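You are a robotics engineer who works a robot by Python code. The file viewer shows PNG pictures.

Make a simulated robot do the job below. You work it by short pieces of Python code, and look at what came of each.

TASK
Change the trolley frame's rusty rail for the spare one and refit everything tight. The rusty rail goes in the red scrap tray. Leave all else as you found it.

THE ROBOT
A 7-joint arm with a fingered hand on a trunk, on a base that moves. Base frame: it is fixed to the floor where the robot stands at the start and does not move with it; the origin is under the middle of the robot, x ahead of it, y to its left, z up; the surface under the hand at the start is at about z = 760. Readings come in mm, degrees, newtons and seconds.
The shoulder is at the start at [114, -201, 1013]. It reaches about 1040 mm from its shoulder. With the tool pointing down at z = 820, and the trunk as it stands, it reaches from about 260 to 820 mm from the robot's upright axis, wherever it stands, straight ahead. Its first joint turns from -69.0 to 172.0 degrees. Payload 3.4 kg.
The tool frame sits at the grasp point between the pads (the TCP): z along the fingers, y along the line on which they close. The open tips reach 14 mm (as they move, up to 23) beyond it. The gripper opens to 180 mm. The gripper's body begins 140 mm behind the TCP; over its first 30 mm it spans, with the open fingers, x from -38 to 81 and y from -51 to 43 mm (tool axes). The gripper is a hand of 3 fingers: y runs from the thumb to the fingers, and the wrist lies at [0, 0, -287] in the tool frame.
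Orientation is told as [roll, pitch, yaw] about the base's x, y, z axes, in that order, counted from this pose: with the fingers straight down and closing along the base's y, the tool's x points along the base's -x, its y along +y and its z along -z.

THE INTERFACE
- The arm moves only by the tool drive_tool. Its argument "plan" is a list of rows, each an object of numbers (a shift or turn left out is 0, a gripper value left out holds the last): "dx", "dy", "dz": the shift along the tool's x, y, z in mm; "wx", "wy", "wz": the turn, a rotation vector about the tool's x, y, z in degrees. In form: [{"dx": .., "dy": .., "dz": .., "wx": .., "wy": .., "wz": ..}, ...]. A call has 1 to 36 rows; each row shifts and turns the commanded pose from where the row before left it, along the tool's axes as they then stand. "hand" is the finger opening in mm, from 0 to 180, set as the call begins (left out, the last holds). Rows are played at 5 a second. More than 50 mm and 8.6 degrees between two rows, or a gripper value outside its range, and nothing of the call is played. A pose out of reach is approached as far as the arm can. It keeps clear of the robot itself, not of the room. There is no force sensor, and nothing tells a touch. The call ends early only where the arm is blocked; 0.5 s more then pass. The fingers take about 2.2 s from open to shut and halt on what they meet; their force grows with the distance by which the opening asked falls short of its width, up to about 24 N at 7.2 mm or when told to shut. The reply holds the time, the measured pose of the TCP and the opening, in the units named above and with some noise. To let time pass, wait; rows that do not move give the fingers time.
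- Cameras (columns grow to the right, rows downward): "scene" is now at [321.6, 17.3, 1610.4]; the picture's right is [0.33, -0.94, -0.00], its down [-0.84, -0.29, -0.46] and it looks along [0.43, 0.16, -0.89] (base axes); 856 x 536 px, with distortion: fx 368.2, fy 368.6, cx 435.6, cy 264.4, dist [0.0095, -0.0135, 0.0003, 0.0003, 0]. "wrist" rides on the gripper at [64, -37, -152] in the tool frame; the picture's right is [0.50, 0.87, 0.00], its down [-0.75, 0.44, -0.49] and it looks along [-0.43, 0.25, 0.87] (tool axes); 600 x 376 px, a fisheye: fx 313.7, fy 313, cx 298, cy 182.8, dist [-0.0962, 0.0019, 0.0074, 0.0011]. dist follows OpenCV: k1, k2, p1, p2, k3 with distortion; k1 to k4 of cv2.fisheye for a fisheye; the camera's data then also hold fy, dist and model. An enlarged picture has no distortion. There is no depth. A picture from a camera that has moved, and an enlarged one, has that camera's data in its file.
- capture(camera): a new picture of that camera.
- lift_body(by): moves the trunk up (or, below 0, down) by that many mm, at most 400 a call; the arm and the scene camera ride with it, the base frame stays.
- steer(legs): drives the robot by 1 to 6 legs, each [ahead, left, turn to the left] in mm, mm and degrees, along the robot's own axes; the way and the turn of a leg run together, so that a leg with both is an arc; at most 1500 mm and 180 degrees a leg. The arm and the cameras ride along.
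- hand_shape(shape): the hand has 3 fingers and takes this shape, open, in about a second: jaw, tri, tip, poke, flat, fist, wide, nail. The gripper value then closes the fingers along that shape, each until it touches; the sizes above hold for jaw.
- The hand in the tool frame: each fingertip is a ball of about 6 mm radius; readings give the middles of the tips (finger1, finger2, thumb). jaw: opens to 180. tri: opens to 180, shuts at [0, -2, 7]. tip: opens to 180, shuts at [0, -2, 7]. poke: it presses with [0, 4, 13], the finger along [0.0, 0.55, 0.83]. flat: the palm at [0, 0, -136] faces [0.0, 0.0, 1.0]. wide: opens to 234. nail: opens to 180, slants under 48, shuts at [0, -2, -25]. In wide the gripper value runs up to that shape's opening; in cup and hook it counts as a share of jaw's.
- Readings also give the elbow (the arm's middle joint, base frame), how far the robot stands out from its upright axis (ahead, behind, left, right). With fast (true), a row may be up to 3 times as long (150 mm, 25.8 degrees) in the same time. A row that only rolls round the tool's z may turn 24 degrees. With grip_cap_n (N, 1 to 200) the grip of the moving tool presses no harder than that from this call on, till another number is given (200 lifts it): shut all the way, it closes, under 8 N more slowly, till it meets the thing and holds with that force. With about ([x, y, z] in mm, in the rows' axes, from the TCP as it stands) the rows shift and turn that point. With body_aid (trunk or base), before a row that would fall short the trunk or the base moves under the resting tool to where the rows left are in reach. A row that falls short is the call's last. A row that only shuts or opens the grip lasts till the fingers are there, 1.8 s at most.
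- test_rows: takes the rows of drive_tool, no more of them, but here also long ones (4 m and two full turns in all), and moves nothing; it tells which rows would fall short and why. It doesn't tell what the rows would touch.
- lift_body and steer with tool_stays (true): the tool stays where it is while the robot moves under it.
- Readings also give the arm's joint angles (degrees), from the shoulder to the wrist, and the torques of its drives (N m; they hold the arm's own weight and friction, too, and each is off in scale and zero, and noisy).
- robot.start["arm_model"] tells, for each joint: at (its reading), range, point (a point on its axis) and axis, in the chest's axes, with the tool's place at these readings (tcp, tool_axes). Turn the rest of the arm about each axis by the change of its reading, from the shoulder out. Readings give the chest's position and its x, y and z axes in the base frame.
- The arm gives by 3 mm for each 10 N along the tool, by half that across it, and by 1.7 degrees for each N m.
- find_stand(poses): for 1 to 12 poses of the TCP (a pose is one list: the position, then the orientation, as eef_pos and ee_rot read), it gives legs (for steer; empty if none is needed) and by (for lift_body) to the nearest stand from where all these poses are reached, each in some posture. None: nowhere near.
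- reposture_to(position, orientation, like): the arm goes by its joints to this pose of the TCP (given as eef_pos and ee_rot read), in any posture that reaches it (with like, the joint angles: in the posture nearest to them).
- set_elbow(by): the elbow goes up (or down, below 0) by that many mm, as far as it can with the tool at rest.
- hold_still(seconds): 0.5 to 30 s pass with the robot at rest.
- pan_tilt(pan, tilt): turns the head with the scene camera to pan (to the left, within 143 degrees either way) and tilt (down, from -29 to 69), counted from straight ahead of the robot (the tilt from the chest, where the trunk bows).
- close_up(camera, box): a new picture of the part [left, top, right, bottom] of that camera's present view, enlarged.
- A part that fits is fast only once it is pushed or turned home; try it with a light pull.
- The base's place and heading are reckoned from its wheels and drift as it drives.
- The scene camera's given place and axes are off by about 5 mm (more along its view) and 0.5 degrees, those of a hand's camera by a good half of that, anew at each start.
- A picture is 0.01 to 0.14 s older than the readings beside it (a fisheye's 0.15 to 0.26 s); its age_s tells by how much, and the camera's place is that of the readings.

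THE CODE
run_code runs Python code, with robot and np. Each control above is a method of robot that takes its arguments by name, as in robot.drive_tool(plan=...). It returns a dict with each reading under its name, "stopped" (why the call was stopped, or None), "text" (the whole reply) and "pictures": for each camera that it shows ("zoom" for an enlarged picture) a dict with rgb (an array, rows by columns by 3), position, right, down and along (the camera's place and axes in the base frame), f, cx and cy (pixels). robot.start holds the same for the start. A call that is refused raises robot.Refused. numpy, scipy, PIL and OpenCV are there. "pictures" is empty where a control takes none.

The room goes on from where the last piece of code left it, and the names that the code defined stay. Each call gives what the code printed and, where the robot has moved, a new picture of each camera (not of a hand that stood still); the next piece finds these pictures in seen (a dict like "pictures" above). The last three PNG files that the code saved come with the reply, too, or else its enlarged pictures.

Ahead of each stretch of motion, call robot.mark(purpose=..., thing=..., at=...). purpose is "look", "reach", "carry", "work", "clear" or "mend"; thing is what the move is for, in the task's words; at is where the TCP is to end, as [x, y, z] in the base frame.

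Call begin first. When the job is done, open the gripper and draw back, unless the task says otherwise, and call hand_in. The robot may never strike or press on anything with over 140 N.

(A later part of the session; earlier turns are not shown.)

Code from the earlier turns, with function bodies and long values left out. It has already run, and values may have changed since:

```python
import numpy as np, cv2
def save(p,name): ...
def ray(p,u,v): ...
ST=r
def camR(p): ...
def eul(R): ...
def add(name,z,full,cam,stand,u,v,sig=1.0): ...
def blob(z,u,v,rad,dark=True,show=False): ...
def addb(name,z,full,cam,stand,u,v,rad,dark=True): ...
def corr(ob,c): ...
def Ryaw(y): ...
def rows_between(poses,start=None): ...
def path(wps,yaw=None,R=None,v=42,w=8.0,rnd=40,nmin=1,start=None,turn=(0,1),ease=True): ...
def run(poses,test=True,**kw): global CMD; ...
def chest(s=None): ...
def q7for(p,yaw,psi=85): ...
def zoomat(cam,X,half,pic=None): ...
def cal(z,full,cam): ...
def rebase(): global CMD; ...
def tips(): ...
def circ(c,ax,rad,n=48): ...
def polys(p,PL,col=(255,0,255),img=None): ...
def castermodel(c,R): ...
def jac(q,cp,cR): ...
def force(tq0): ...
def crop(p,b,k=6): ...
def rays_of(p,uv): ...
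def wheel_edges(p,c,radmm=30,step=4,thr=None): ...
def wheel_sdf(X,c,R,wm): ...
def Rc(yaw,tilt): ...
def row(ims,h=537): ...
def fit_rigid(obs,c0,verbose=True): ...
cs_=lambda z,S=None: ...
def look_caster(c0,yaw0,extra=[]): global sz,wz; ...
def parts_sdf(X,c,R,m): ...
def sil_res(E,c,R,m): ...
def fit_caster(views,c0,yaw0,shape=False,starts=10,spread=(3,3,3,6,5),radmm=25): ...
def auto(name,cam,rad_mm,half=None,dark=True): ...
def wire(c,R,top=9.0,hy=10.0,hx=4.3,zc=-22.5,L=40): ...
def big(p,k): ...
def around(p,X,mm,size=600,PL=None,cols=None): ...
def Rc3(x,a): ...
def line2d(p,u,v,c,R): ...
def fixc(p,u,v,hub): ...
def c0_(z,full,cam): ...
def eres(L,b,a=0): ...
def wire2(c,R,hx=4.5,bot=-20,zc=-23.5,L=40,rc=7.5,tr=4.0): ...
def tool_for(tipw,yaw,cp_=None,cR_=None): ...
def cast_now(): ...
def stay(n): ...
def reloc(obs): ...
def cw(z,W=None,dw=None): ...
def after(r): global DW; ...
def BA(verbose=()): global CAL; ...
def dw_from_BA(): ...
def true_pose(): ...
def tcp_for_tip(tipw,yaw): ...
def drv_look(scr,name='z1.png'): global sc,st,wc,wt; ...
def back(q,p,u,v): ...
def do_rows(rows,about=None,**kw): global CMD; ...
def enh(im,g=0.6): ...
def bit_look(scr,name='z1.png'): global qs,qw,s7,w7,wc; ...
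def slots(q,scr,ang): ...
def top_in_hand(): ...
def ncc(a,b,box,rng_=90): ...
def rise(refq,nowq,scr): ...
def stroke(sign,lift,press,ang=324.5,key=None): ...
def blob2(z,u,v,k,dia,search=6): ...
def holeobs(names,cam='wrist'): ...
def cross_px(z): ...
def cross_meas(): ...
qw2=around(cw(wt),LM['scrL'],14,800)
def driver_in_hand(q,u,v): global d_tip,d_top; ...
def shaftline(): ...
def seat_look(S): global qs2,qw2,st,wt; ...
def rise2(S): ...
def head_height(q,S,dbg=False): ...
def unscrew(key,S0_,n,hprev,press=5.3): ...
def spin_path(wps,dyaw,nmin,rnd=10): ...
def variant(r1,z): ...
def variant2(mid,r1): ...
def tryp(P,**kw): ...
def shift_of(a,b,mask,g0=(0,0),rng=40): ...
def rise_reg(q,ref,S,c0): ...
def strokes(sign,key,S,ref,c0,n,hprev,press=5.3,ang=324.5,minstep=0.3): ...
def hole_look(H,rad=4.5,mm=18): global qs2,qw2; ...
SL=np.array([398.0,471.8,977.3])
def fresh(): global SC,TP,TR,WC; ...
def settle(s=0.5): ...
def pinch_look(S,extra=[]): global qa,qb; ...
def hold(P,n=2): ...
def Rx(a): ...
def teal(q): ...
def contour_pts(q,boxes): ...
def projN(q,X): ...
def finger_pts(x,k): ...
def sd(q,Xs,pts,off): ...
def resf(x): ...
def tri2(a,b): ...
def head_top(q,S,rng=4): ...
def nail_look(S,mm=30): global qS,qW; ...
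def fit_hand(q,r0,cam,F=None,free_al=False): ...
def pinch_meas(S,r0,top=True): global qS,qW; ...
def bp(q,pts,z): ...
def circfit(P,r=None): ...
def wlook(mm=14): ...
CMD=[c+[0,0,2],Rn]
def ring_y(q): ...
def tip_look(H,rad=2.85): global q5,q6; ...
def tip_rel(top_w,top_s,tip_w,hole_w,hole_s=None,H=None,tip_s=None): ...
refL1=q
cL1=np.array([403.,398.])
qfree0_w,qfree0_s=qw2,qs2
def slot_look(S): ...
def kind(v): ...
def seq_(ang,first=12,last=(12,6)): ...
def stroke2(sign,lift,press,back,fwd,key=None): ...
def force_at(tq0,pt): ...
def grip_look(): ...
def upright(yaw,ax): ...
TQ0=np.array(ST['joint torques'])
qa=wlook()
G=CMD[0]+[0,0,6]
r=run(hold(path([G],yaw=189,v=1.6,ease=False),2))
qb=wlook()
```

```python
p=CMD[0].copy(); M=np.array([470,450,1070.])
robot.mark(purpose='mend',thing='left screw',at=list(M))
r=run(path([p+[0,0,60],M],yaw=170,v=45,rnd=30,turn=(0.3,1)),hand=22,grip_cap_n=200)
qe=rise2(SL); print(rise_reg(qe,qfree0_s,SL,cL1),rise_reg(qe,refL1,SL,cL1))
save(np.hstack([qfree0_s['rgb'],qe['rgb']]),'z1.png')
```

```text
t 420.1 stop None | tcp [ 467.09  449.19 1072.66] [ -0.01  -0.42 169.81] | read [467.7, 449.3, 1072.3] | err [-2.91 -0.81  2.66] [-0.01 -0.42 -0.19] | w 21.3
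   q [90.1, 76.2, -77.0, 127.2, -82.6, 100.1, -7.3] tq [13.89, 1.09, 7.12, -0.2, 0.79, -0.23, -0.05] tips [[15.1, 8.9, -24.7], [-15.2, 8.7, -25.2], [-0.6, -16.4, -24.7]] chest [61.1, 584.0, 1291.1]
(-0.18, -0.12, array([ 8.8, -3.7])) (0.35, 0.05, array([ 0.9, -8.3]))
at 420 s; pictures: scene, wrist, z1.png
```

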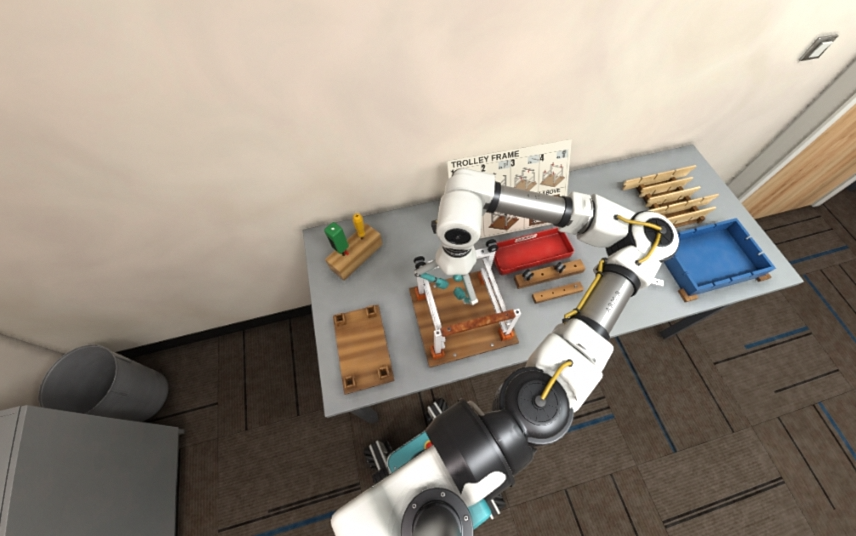

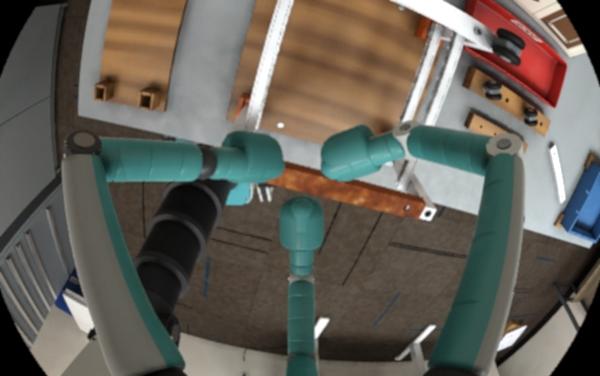

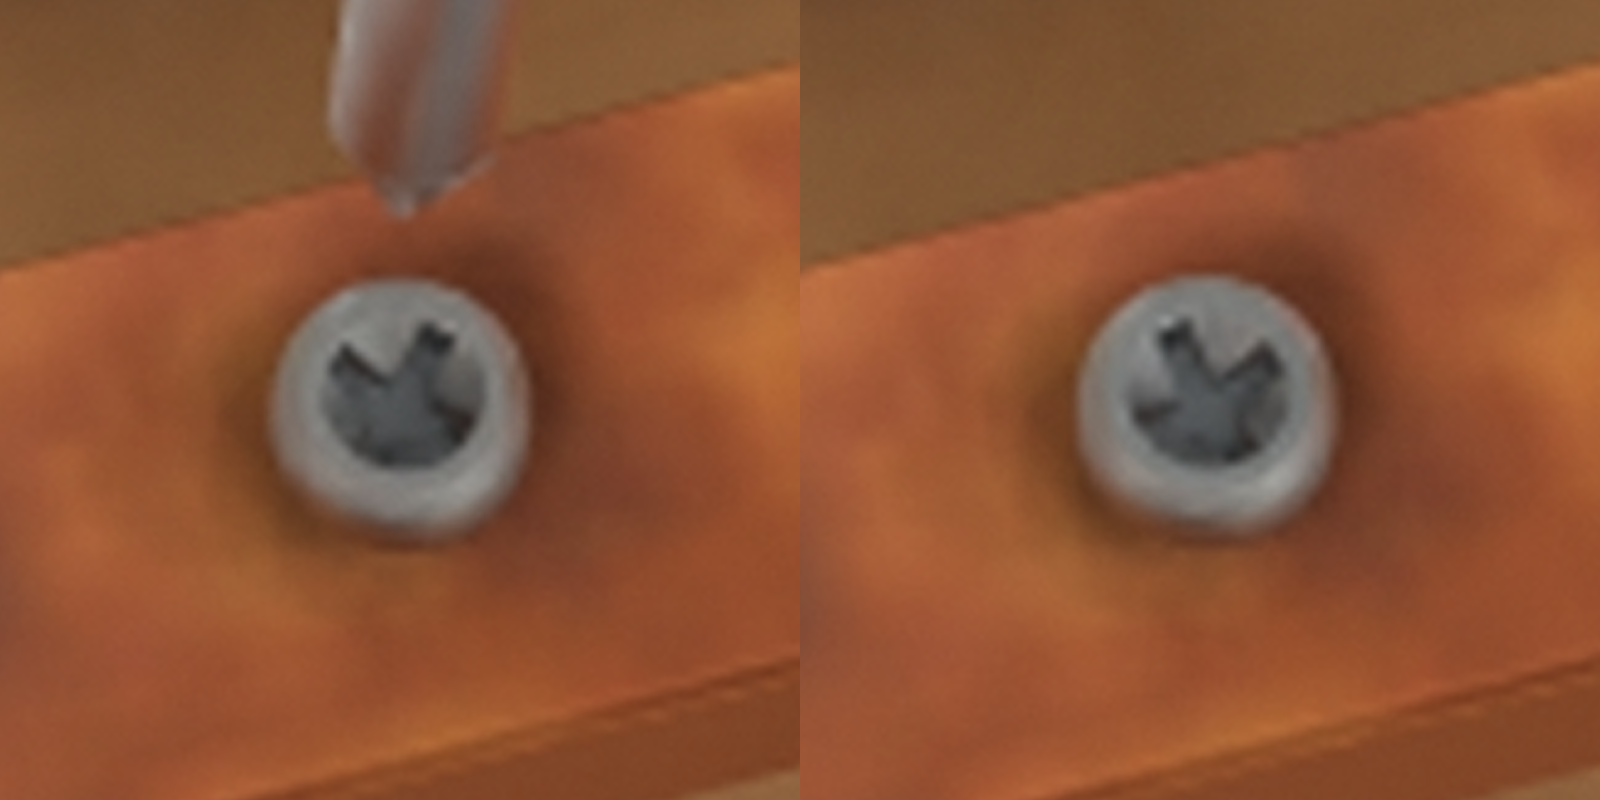

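```python
G=np.array([818.5,683.0,975.])
robot.mark(purpose='reach',thing='yellow screwdriver',at=list(G))
r=robot.hand_shape(shape='jaw')
P=hold(path([[620,500,1078],[805,668,1060],G],yaw=170,v=45,rnd=[60,45]),2); print(len(P),tryp(P))
r=run(P,hand=56)
X=np.array([817.5,681,952.5])
qa=around(cw(zoomat('wrist',X,50)),X,30,900); qb=around(cs_(zoomat('scene',X,16)),X,30,900)
save(np.hstack([enh(qa['rgb'],1.3),qb['rgb']]),'z1.png')
```

```text
15 every row is in reach
fingertips at the last pose, as now bent (base frame): [[887.0, 621.0, 967.0], [730.0, 649.0, 967.0], [834.0, 774.0, 967.0]]
t 424.6 stop None | tcp [817.08 681.87 974.02] [ -0.02  -0.21 169.92] | read [815.2, 681.3, 974.8] | err [-1.42 -1.13 -0.98] [-0.02 -0.21 -0.08] | w 54.6
   q [87.6, 17.5, -84.4, 29.4, -95.7, 89.4, -47.3] tq [30.57, 1.0, 4.52, 1.63, 0.9, -0.17, -0.02] tips [[30.0, 16.7, 7.2], [-30.2, 17.5, 7.6], [0.1, -34.5, 8.4]] chest [64.2, 588.0, 1290.3]
at 425 s; pictures: scene, wrist, z1.png
```

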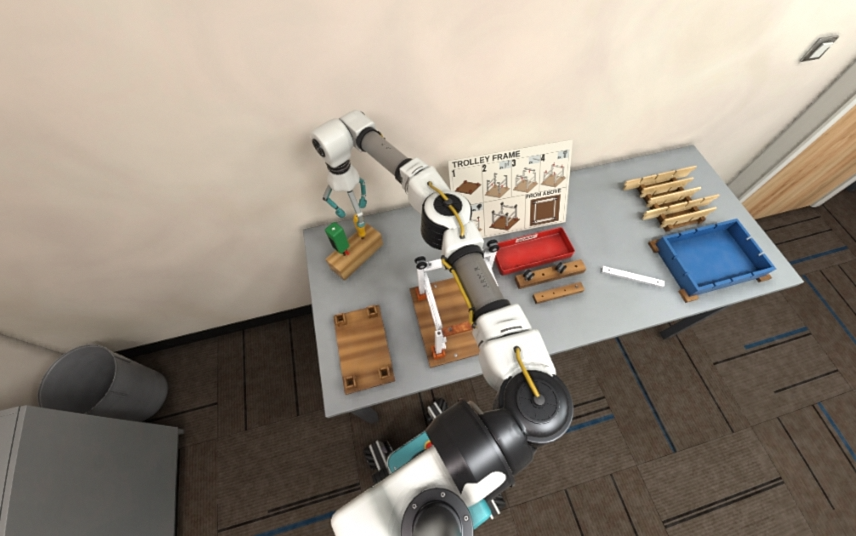

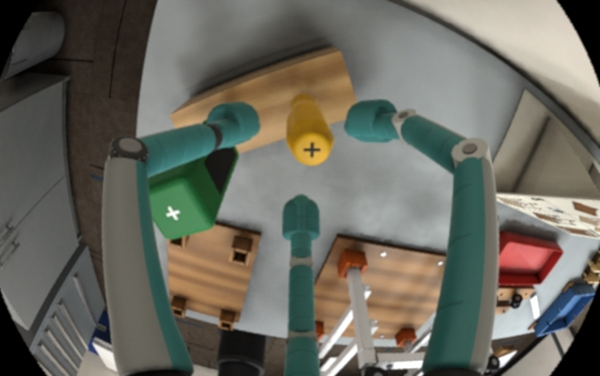

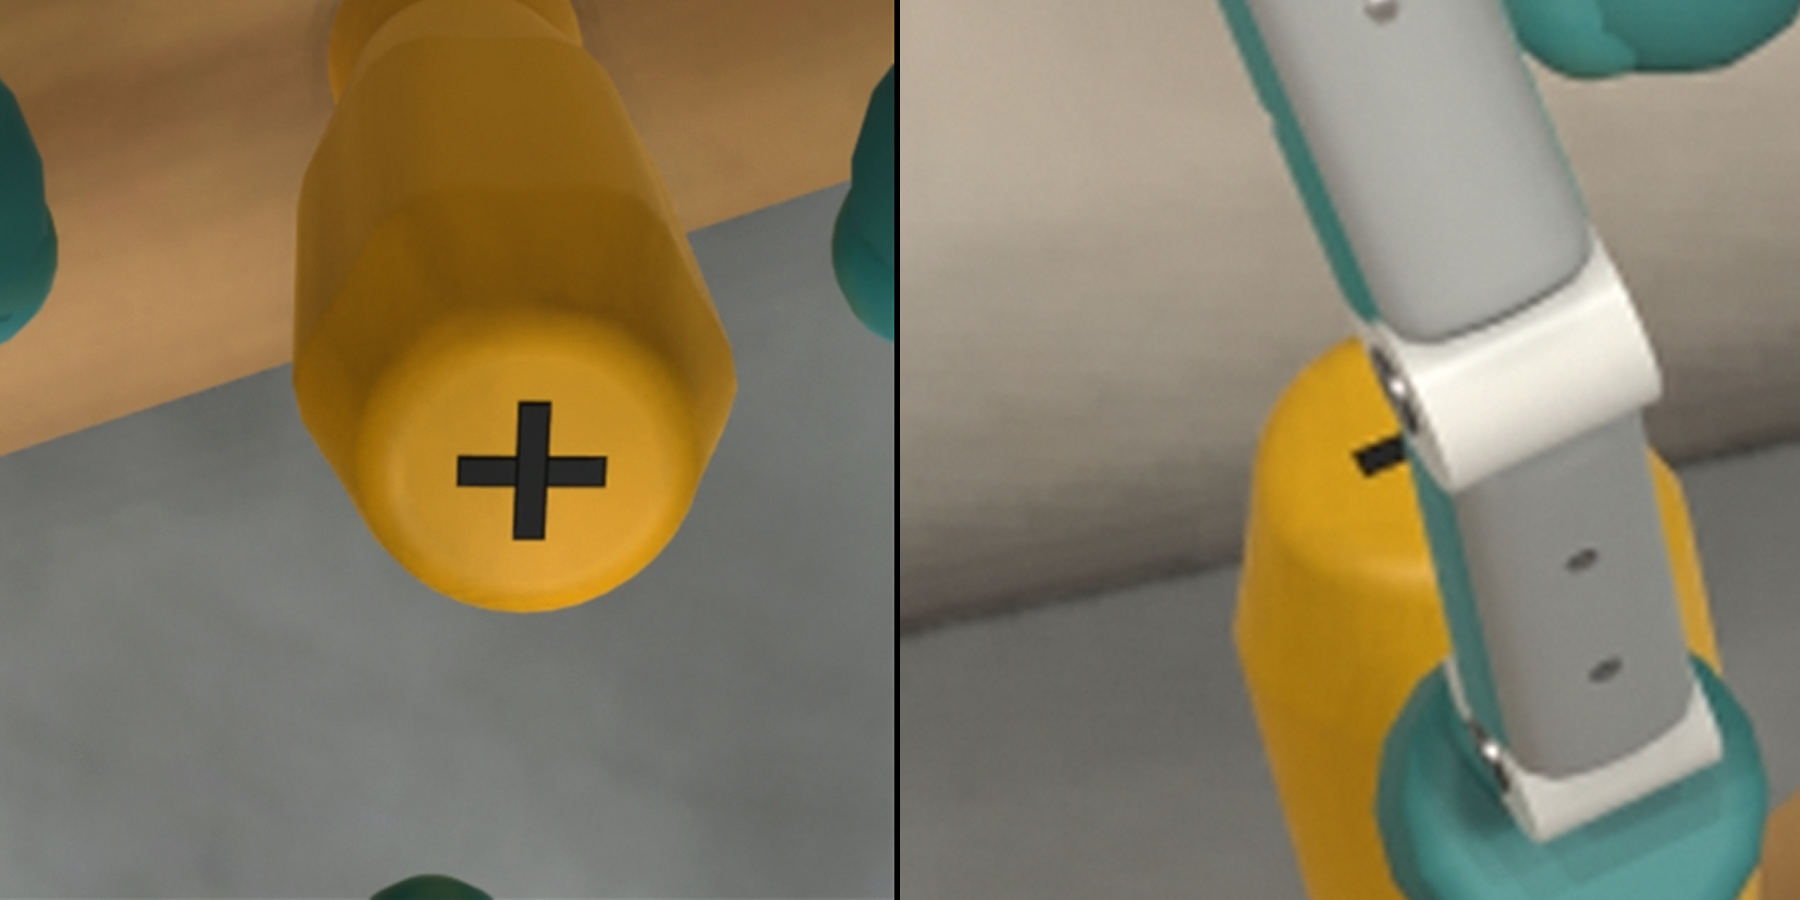

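```python
o,d=ray(qa,532,471); T=o+d*(952.9-o[2])/d[2]; print(T)
G=np.array([819.3,683.8,917.5])
robot.mark(purpose='reach',thing='yellow screwdriver',at=list(G))
r=run(hold(path([G],v=22),1),hand=44)
d_top=TR.T@(T-TP); print(d_top,top_in_hand())
r=robot.drive_tool(plan=[{}],hand=21); after(r); d_top=np.array([0,0,-37.]); print(top_in_hand()); grip_look()
```

```text
[818.1 675.4 952.9]
t 425.8 stop None | tcp [817.9  682.41 917.85] [ -0.04  -0.15 169.83] | read [816.9, 680.4, 917.9] | err [-1.4  -1.39  0.35] [-0.04 -0.15 -0.17] | w 43.2
   q [83.5, 16.0, -84.8, 26.0, -96.1, 84.9, -49.0] tq [30.11, 1.16, 3.91, 1.71, 0.8, -0.24, -0.05] tips [[23.4, 13.6, 7.3], [-23.7, 14.1, 6.5], [0.4, -29.4, 7.0]] chest [64.2, 587.9, 1290.3]
[  1.34   6.84 -35.06] (array([  0.99,   6.29, -30.85]), np.float64(-29.6692654421605))
t 427.0 stop None | tcp [817.08 681.96 916.33] [  0.08  -0.15 169.93] | read [816.8, 680.0, 917.4] | err [-2.22 -1.84 -1.17] [ 0.08 -0.15 -0.07] | w 28.8
   q [83.4, 16.0, -84.8, 26.1, -96.2, 84.8, -48.9] tq [31.28, 0.17, 4.27, 1.08, 0.94, -0.18, -0.11] tips [[16.6, 7.6, 6.0], [-14.4, 8.4, 5.6], [-0.1, -15.1, 5.1]] chest [64.3, 588.0, 1290.3]
(array([  1.29,   2.41, -36.84]), np.float64(-29.839008086456893))
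at 427 s; pictures: scene, wrist, z1.png
```

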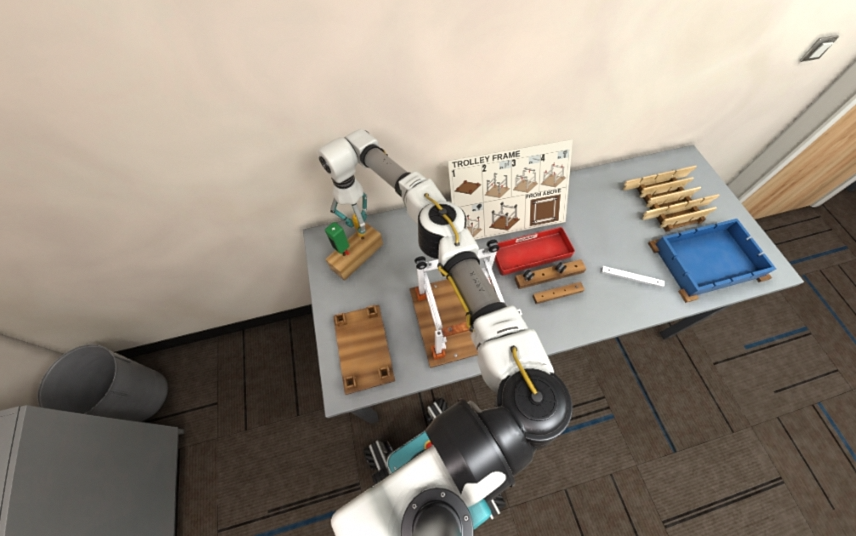

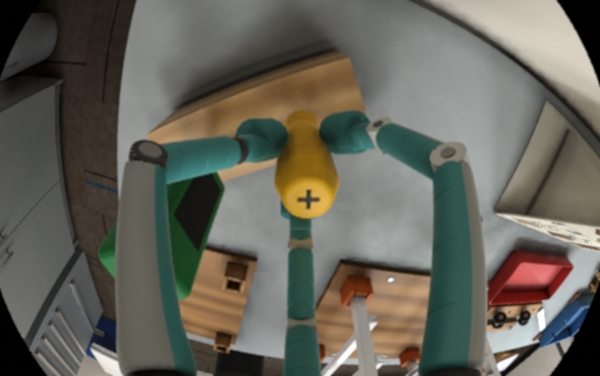

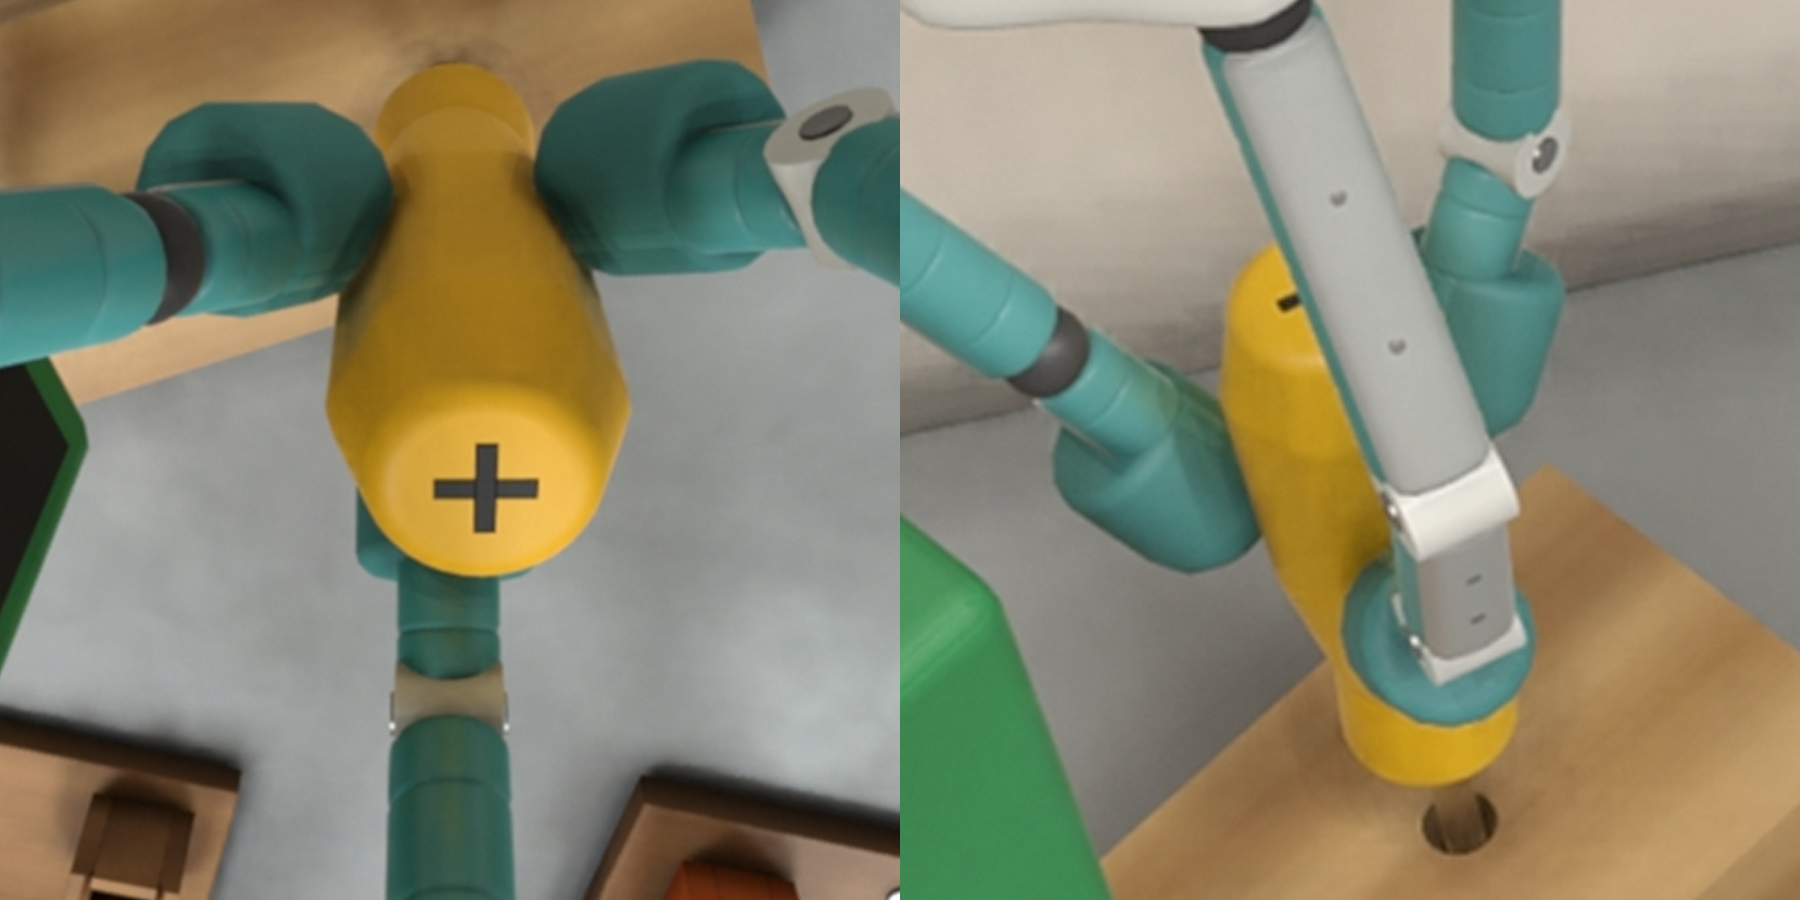

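```python
d_top=np.array([1.2,2.0,-37.]); d_tip=np.array([-1.,-3.,154.])
Hh=SL+[0,0,12]-Ryaw(25)@d_tip+[0.8,1.5,0]
p=CMD[0].copy()
P1=path([p+[0,0,95],[790,648,1112],[690,528,1178],[605,425,1180],[440,462,1178],Hh+[0,0,22],Hh],yaw=25,v=45,w=8.4,rnd=[30,50,50,50,30,12],turn=(0.1,0.92))
P1=hold(P1,2); print(len(P1),Hh,tryp(P1[:36]))
robot.mark(purpose='carry',thing='yellow screwdriver to the left screw',at=list(Hh))
r=run(P1,hand=24.2)
print(top_in_hand())
seat_look(SL)
```

```text
25 [ 396.63  475.6  1143.3 ] every row is in reach
fingertips at the last pose, as now bent (base frame): [[376.0, 475.0, 1138.0], [405.0, 488.0, 1138.0], [401.0, 461.0, 1139.0]]
t 432.8 stop None | tcp [ 397.25  475.55 1145.03] [ 0.13  0.14 24.95] | read [395.4, 474.7, 1145.9] | err [ 0.62 -0.04  1.73] [ 0.13  0.14 -0.05] | w 27.6
   q [111.4, 70.3, -85.6, 134.1, -68.1, 102.1, 152.3] tq [12.77, -4.27, 5.72, -3.03, 0.85, -0.19, -0.14] tips [[16.6, 7.6, 6.0], [-16.5, 9.3, 5.8], [0.4, -16.0, 5.6]] chest [61.8, 585.3, 1292.3]
(array([  0.69,   1.6 , -36.08]), np.float64(-29.6180253528895))
at 433 s; pictures: scene, wrist, z1.png
```

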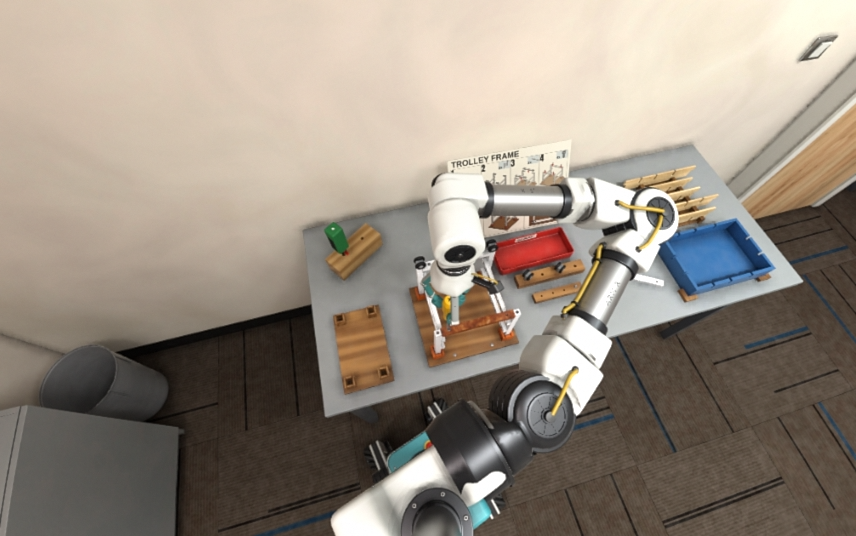

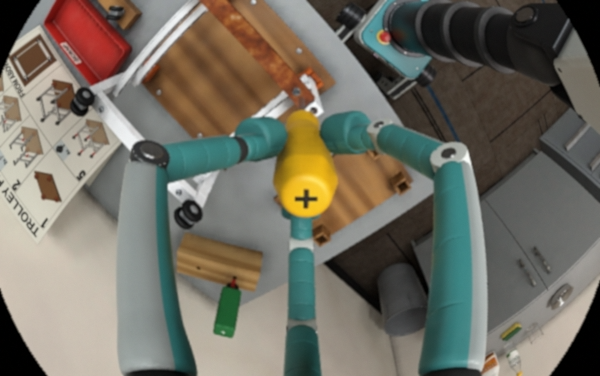

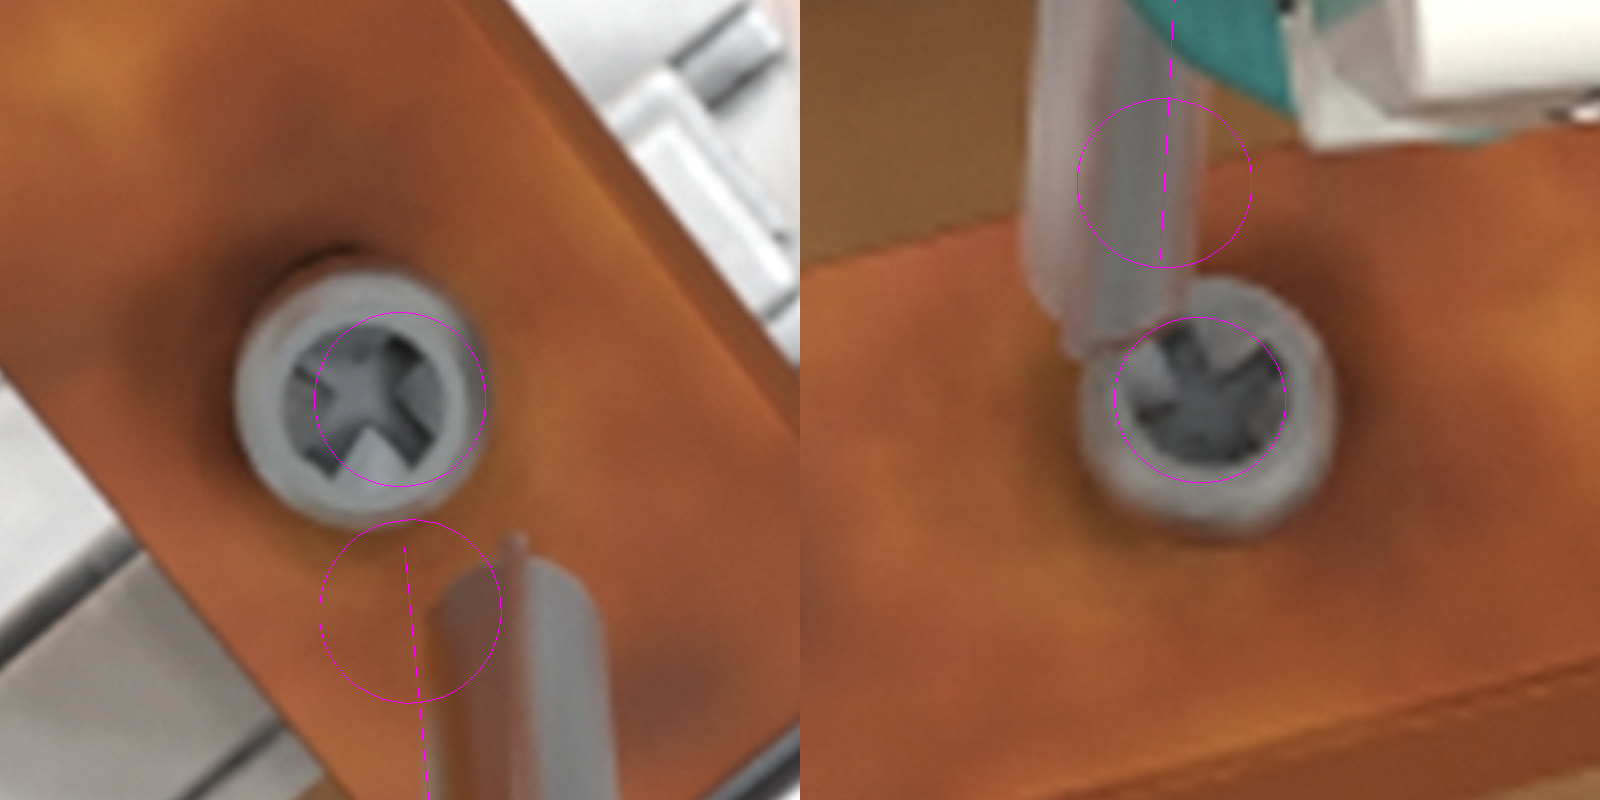

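```python
Hs=tri2(ray(qw2,362,404),ray(qs2,409,391)); E=tri2(ray(qw2,516,648),ray(qs2,307,250)); 
print(driver_in_hand(qw2,516,648)); off=E[0]-Hs[0]+TR@(d_tip-d_top)/191*8.6; print(Hs,E,off)
```

```text
top [  0.64   1.63 -35.99] tip [ -0.45   0.94 155.01]
[396.77 476.75 990.02]
(array([399.2 , 471.35, 975.26]), [np.float64(0.2991463990265446), np.float64(0.2991463990265023)]) (array([ 396.33,  476.14, 1001.38]), [np.float64(0.04319588771704898), np.float64(0.04319588771718784)]) [-2.84  4.8  17.52]
at 433 s; pictures: 1370_zoom.png
```

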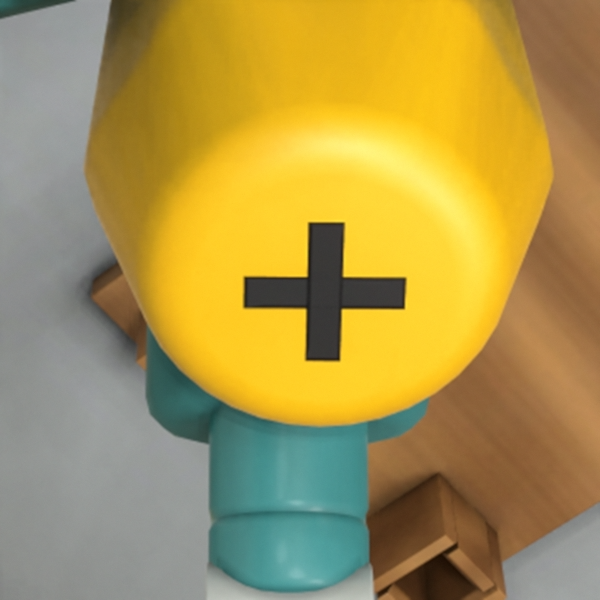

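```python
G=CMD[0]+[2.4,-5.0,-11.0]
robot.mark(purpose='reach',thing='left screw',at=list(G))
r=run(hold(path([CMD[0]+[2.4,-5.0,-5],G],v=6,rnd=3),3))
TQ0=np.array(ST['joint torques']); seat_look(SL); print(TP+TR@d_tip)
```

```text
t 434.4 stop None | tcp [ 397.27  471.59 1134.64] [ 0.18  0.34 25.01] | read [397.8, 470.7, 1134.6] | err [-1.76  0.99  2.34] [0.18 0.34 0.01] | w 27.8
   q [110.2, 71.6, -86.1, 134.8, -69.7, 101.4, 151.3] tq [12.63, -4.04, 6.03, -2.39, 0.96, -0.13, -0.1] tips [[16.6, 7.6, 6.0], [-15.5, 8.3, 6.1], [0.4, -16.0, 5.6]] chest [61.7, 585.2, 1292.3]
[396.24 472.67 979.63]
at 434 s; pictures: scene, wrist, z1.png
```

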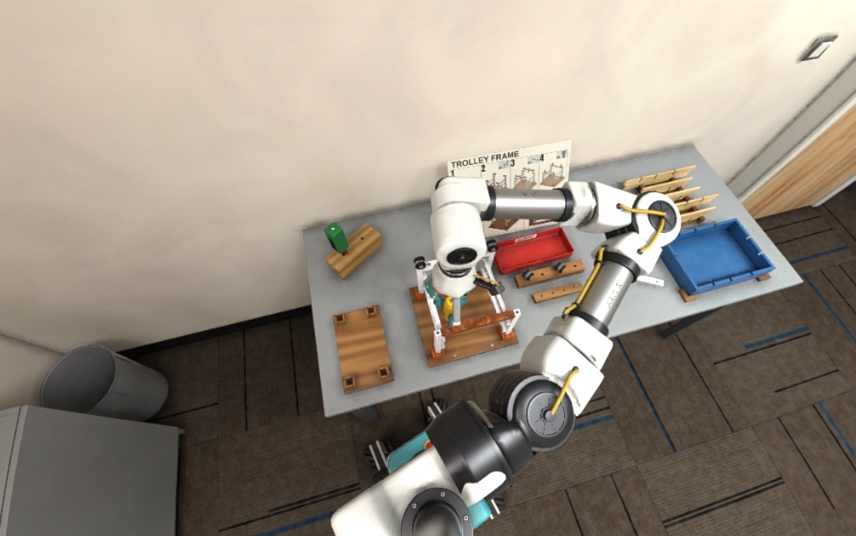

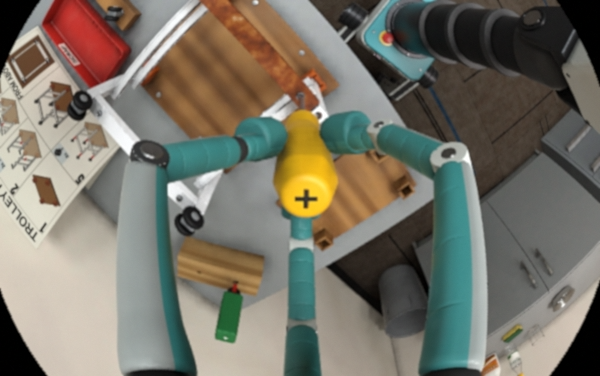

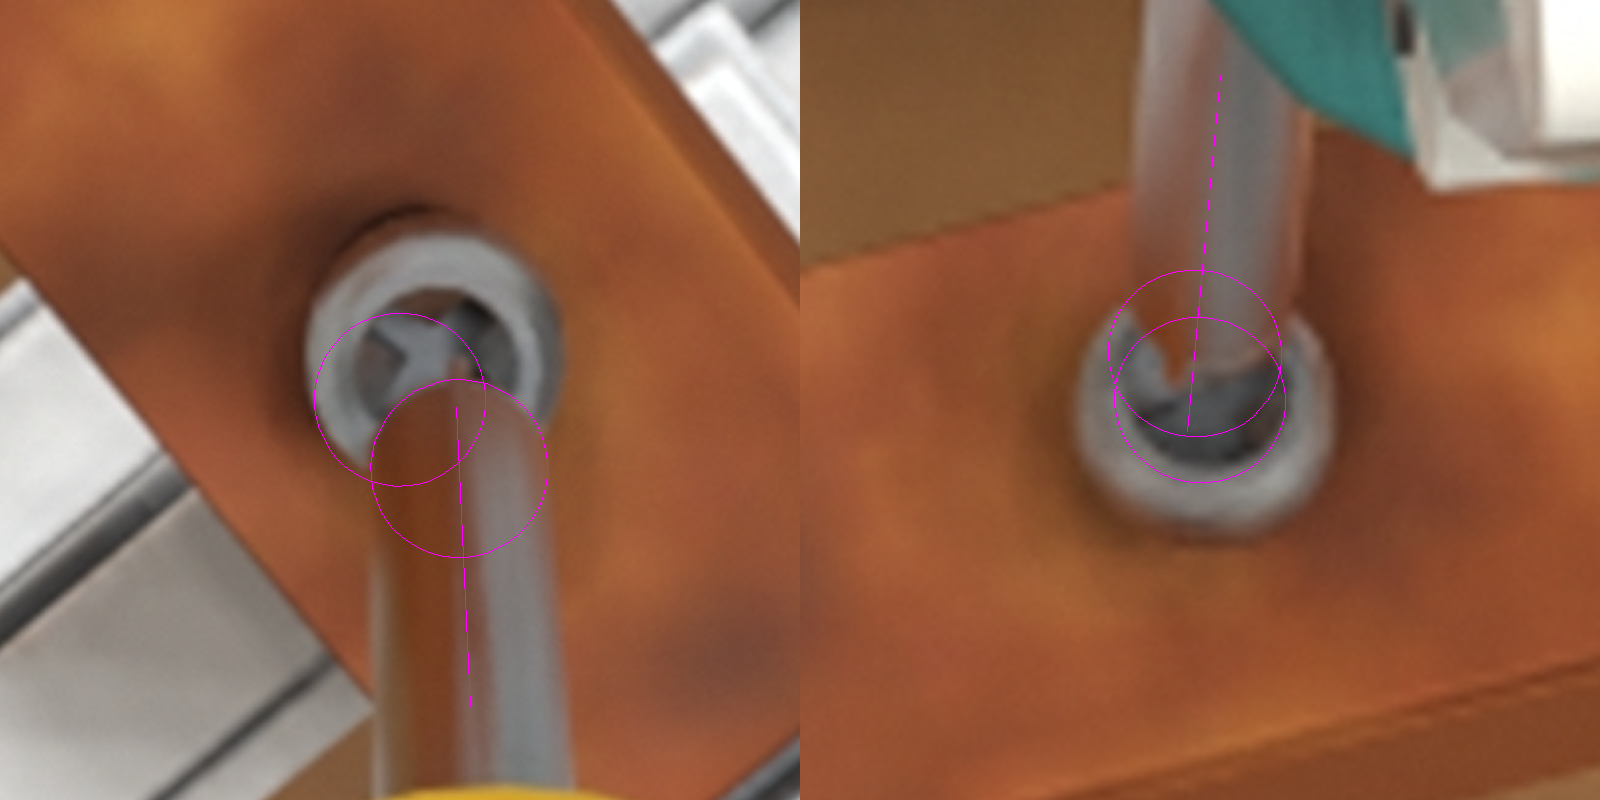

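```python
Hs=tri2(ray(qw2,434,365),ray(qs2,407,391)); E=tri2(ray(qw2,459,469),ray(qs2,418,288)); off=E[0]-Hs[0]+TR@(d_tip-d_top)/191*8.6; print(Hs,E,off)
c=np.array([-off[0]-0.2,-off[1]-0.2,0])
G=CMD[0]+c+[0,0,-11.5]
robot.mark(purpose='work',thing='left screw',at=list(G))
r=run(hold(path([CMD[0]+c+[0,0,-2],G],v=3.5,rnd=1),2))
slot_look(SL); seat_look(SL); refM=qs2; print(TP+TR@d_tip,force_at(TQ0,SL),top_in_hand(),rise_reg(qs2,refL1,SL,cL1))
```

```text
(array([396.67, 471.34, 980.17]), [np.float64(0.8002841991567933), np.float64(0.8002841991568197)]) (array([395.97, 471.7 , 994.25]), [np.float64(0.5764216351371959), np.float64(0.5764216351371151)]) [-0.7   0.35  5.47]
t 436.1 stop None | tcp [ 396.81  470.78 1126.48] [ 0.24  0.16 24.93] | read [395.7, 469.7, 1127.3] | err [-2.71  0.74  5.68] [ 0.24  0.16 -0.07] | w 28.4
   q [109.1, 72.3, -86.4, 135.2, -70.9, 100.6, 150.8] tq [9.07, -2.89, 2.96, -0.76, -0.08, -0.14, -0.14] tips [[16.6, 7.6, 6.0], [-14.8, 7.7, 6.5], [0.2, -16.3, 5.0]] chest [59.5, 584.5, 1292.0]
[396.16 472.22 971.47] (array([  0.37,   0.04, -13.77]), array([0.11])) (array([  0.93,   1.72, -37.77]), np.float64(-28.945223914321804)) (5.17, 1.22, array([-40.2,  40.4]))
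at 436 s; pictures: scene, wrist, z2.png, z1.png
```

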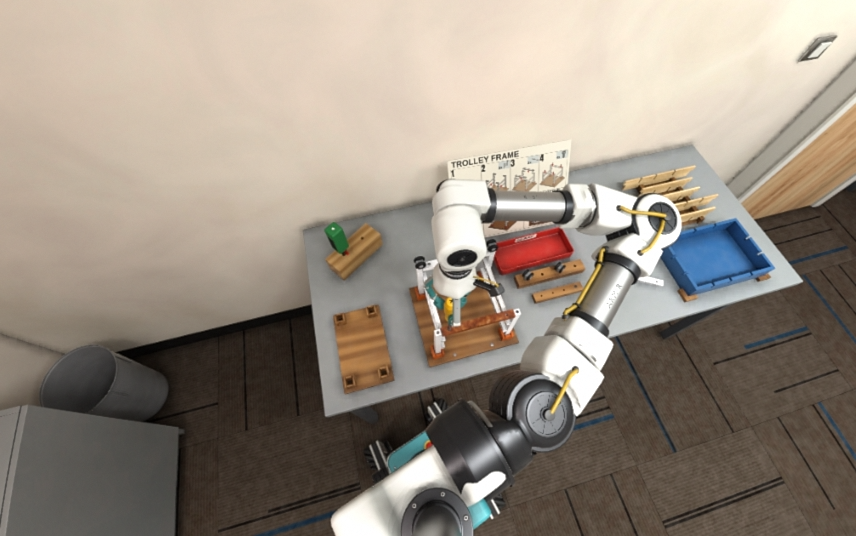

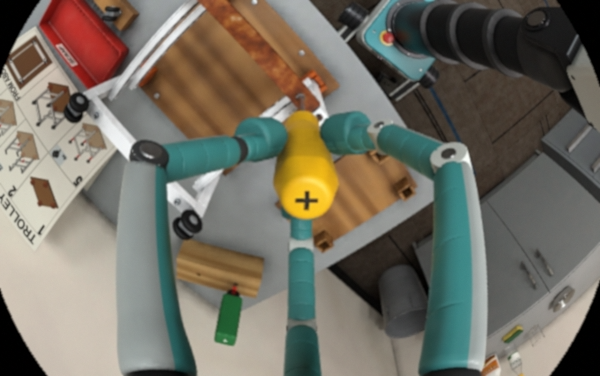

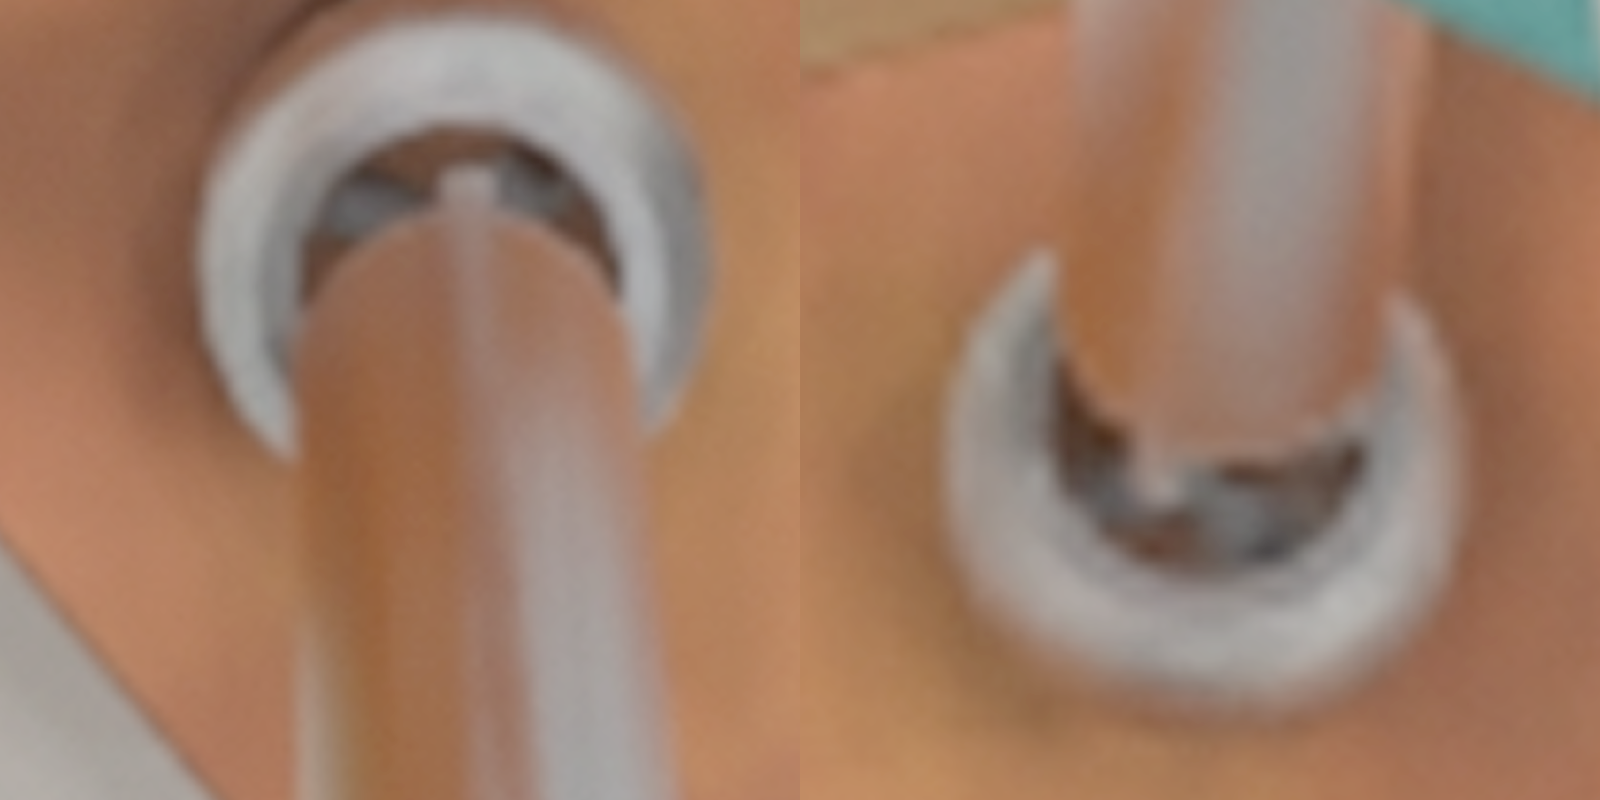

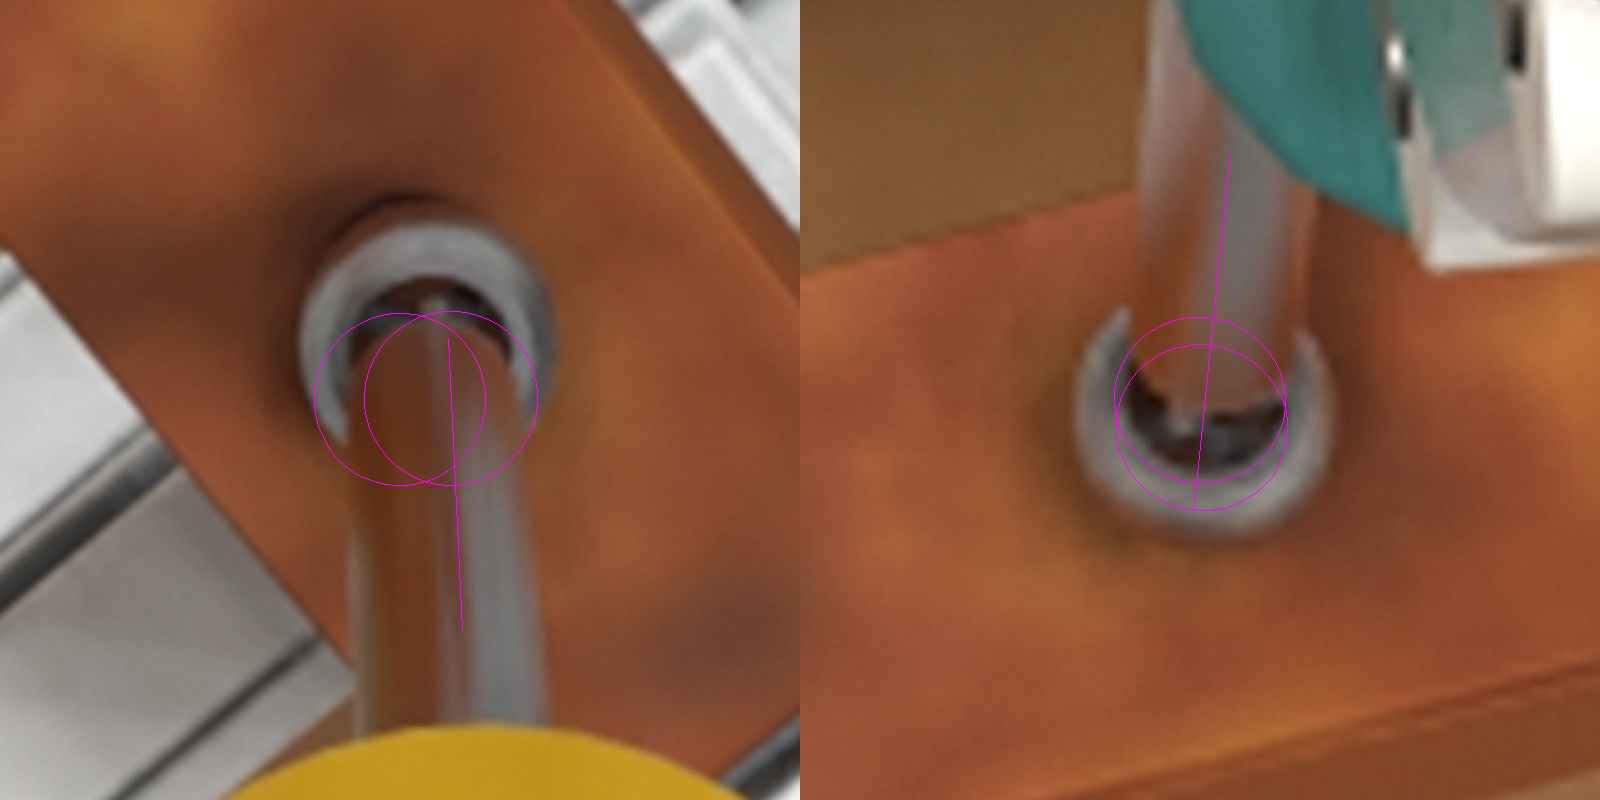

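```python
AB=[0,0.8,0]
robot.mark(purpose='work',thing='left screw',at=list(CMD[0]))
def turn(a,dz=0):
    rows=[dict(wz=-np.sign(a)*w) for w in seq_(abs(a),8,(14,7))]
    if dz: rows[0]['dz']=dz/2; rows[1]['dz']=dz/2
    r=do_rows(rows,about=AB); after(r)
def state(S,ref,c0):
    slot_look(S); seat_look(S); print('F',force_at(TQ0,S)[0],'top',top_in_hand(),'rise',rise_reg(qs2,ref,S,c0))
turn(193,0.6); state(SL,refL1,cL1); M1=(qw2,qs2)
```

```text
t 438.8 stop None | tcp [ 397.48  471.77 1125.15] [  -0.05    0.01 -142.32] | read [395.5, 469.6, 1126.8] | err [-1.21  0.37  4.95] [-0.05  0.01 -0.32] | w 29.2
   q [99.9, 71.3, -76.2, 135.3, -71.8, 103.6, -40.4] tq [9.05, -1.45, 2.95, 0.06, -0.13, -0.24, -0.12] tips [[14.8, 9.0, 4.1], [-14.8, 7.7, 6.5], [0.2, -15.1, 5.2]] chest [59.4, 584.7, 1291.5]
F [  0.28   0.16 -15.26] top (array([  0.21,   1.98, -38.25]), np.float64(-29.044476397915584)) rise (-0.22, -0.09, array([ 8.1, -6.2]))
at 439 s; pictures: scene, wrist, z2.png, z1.png
```

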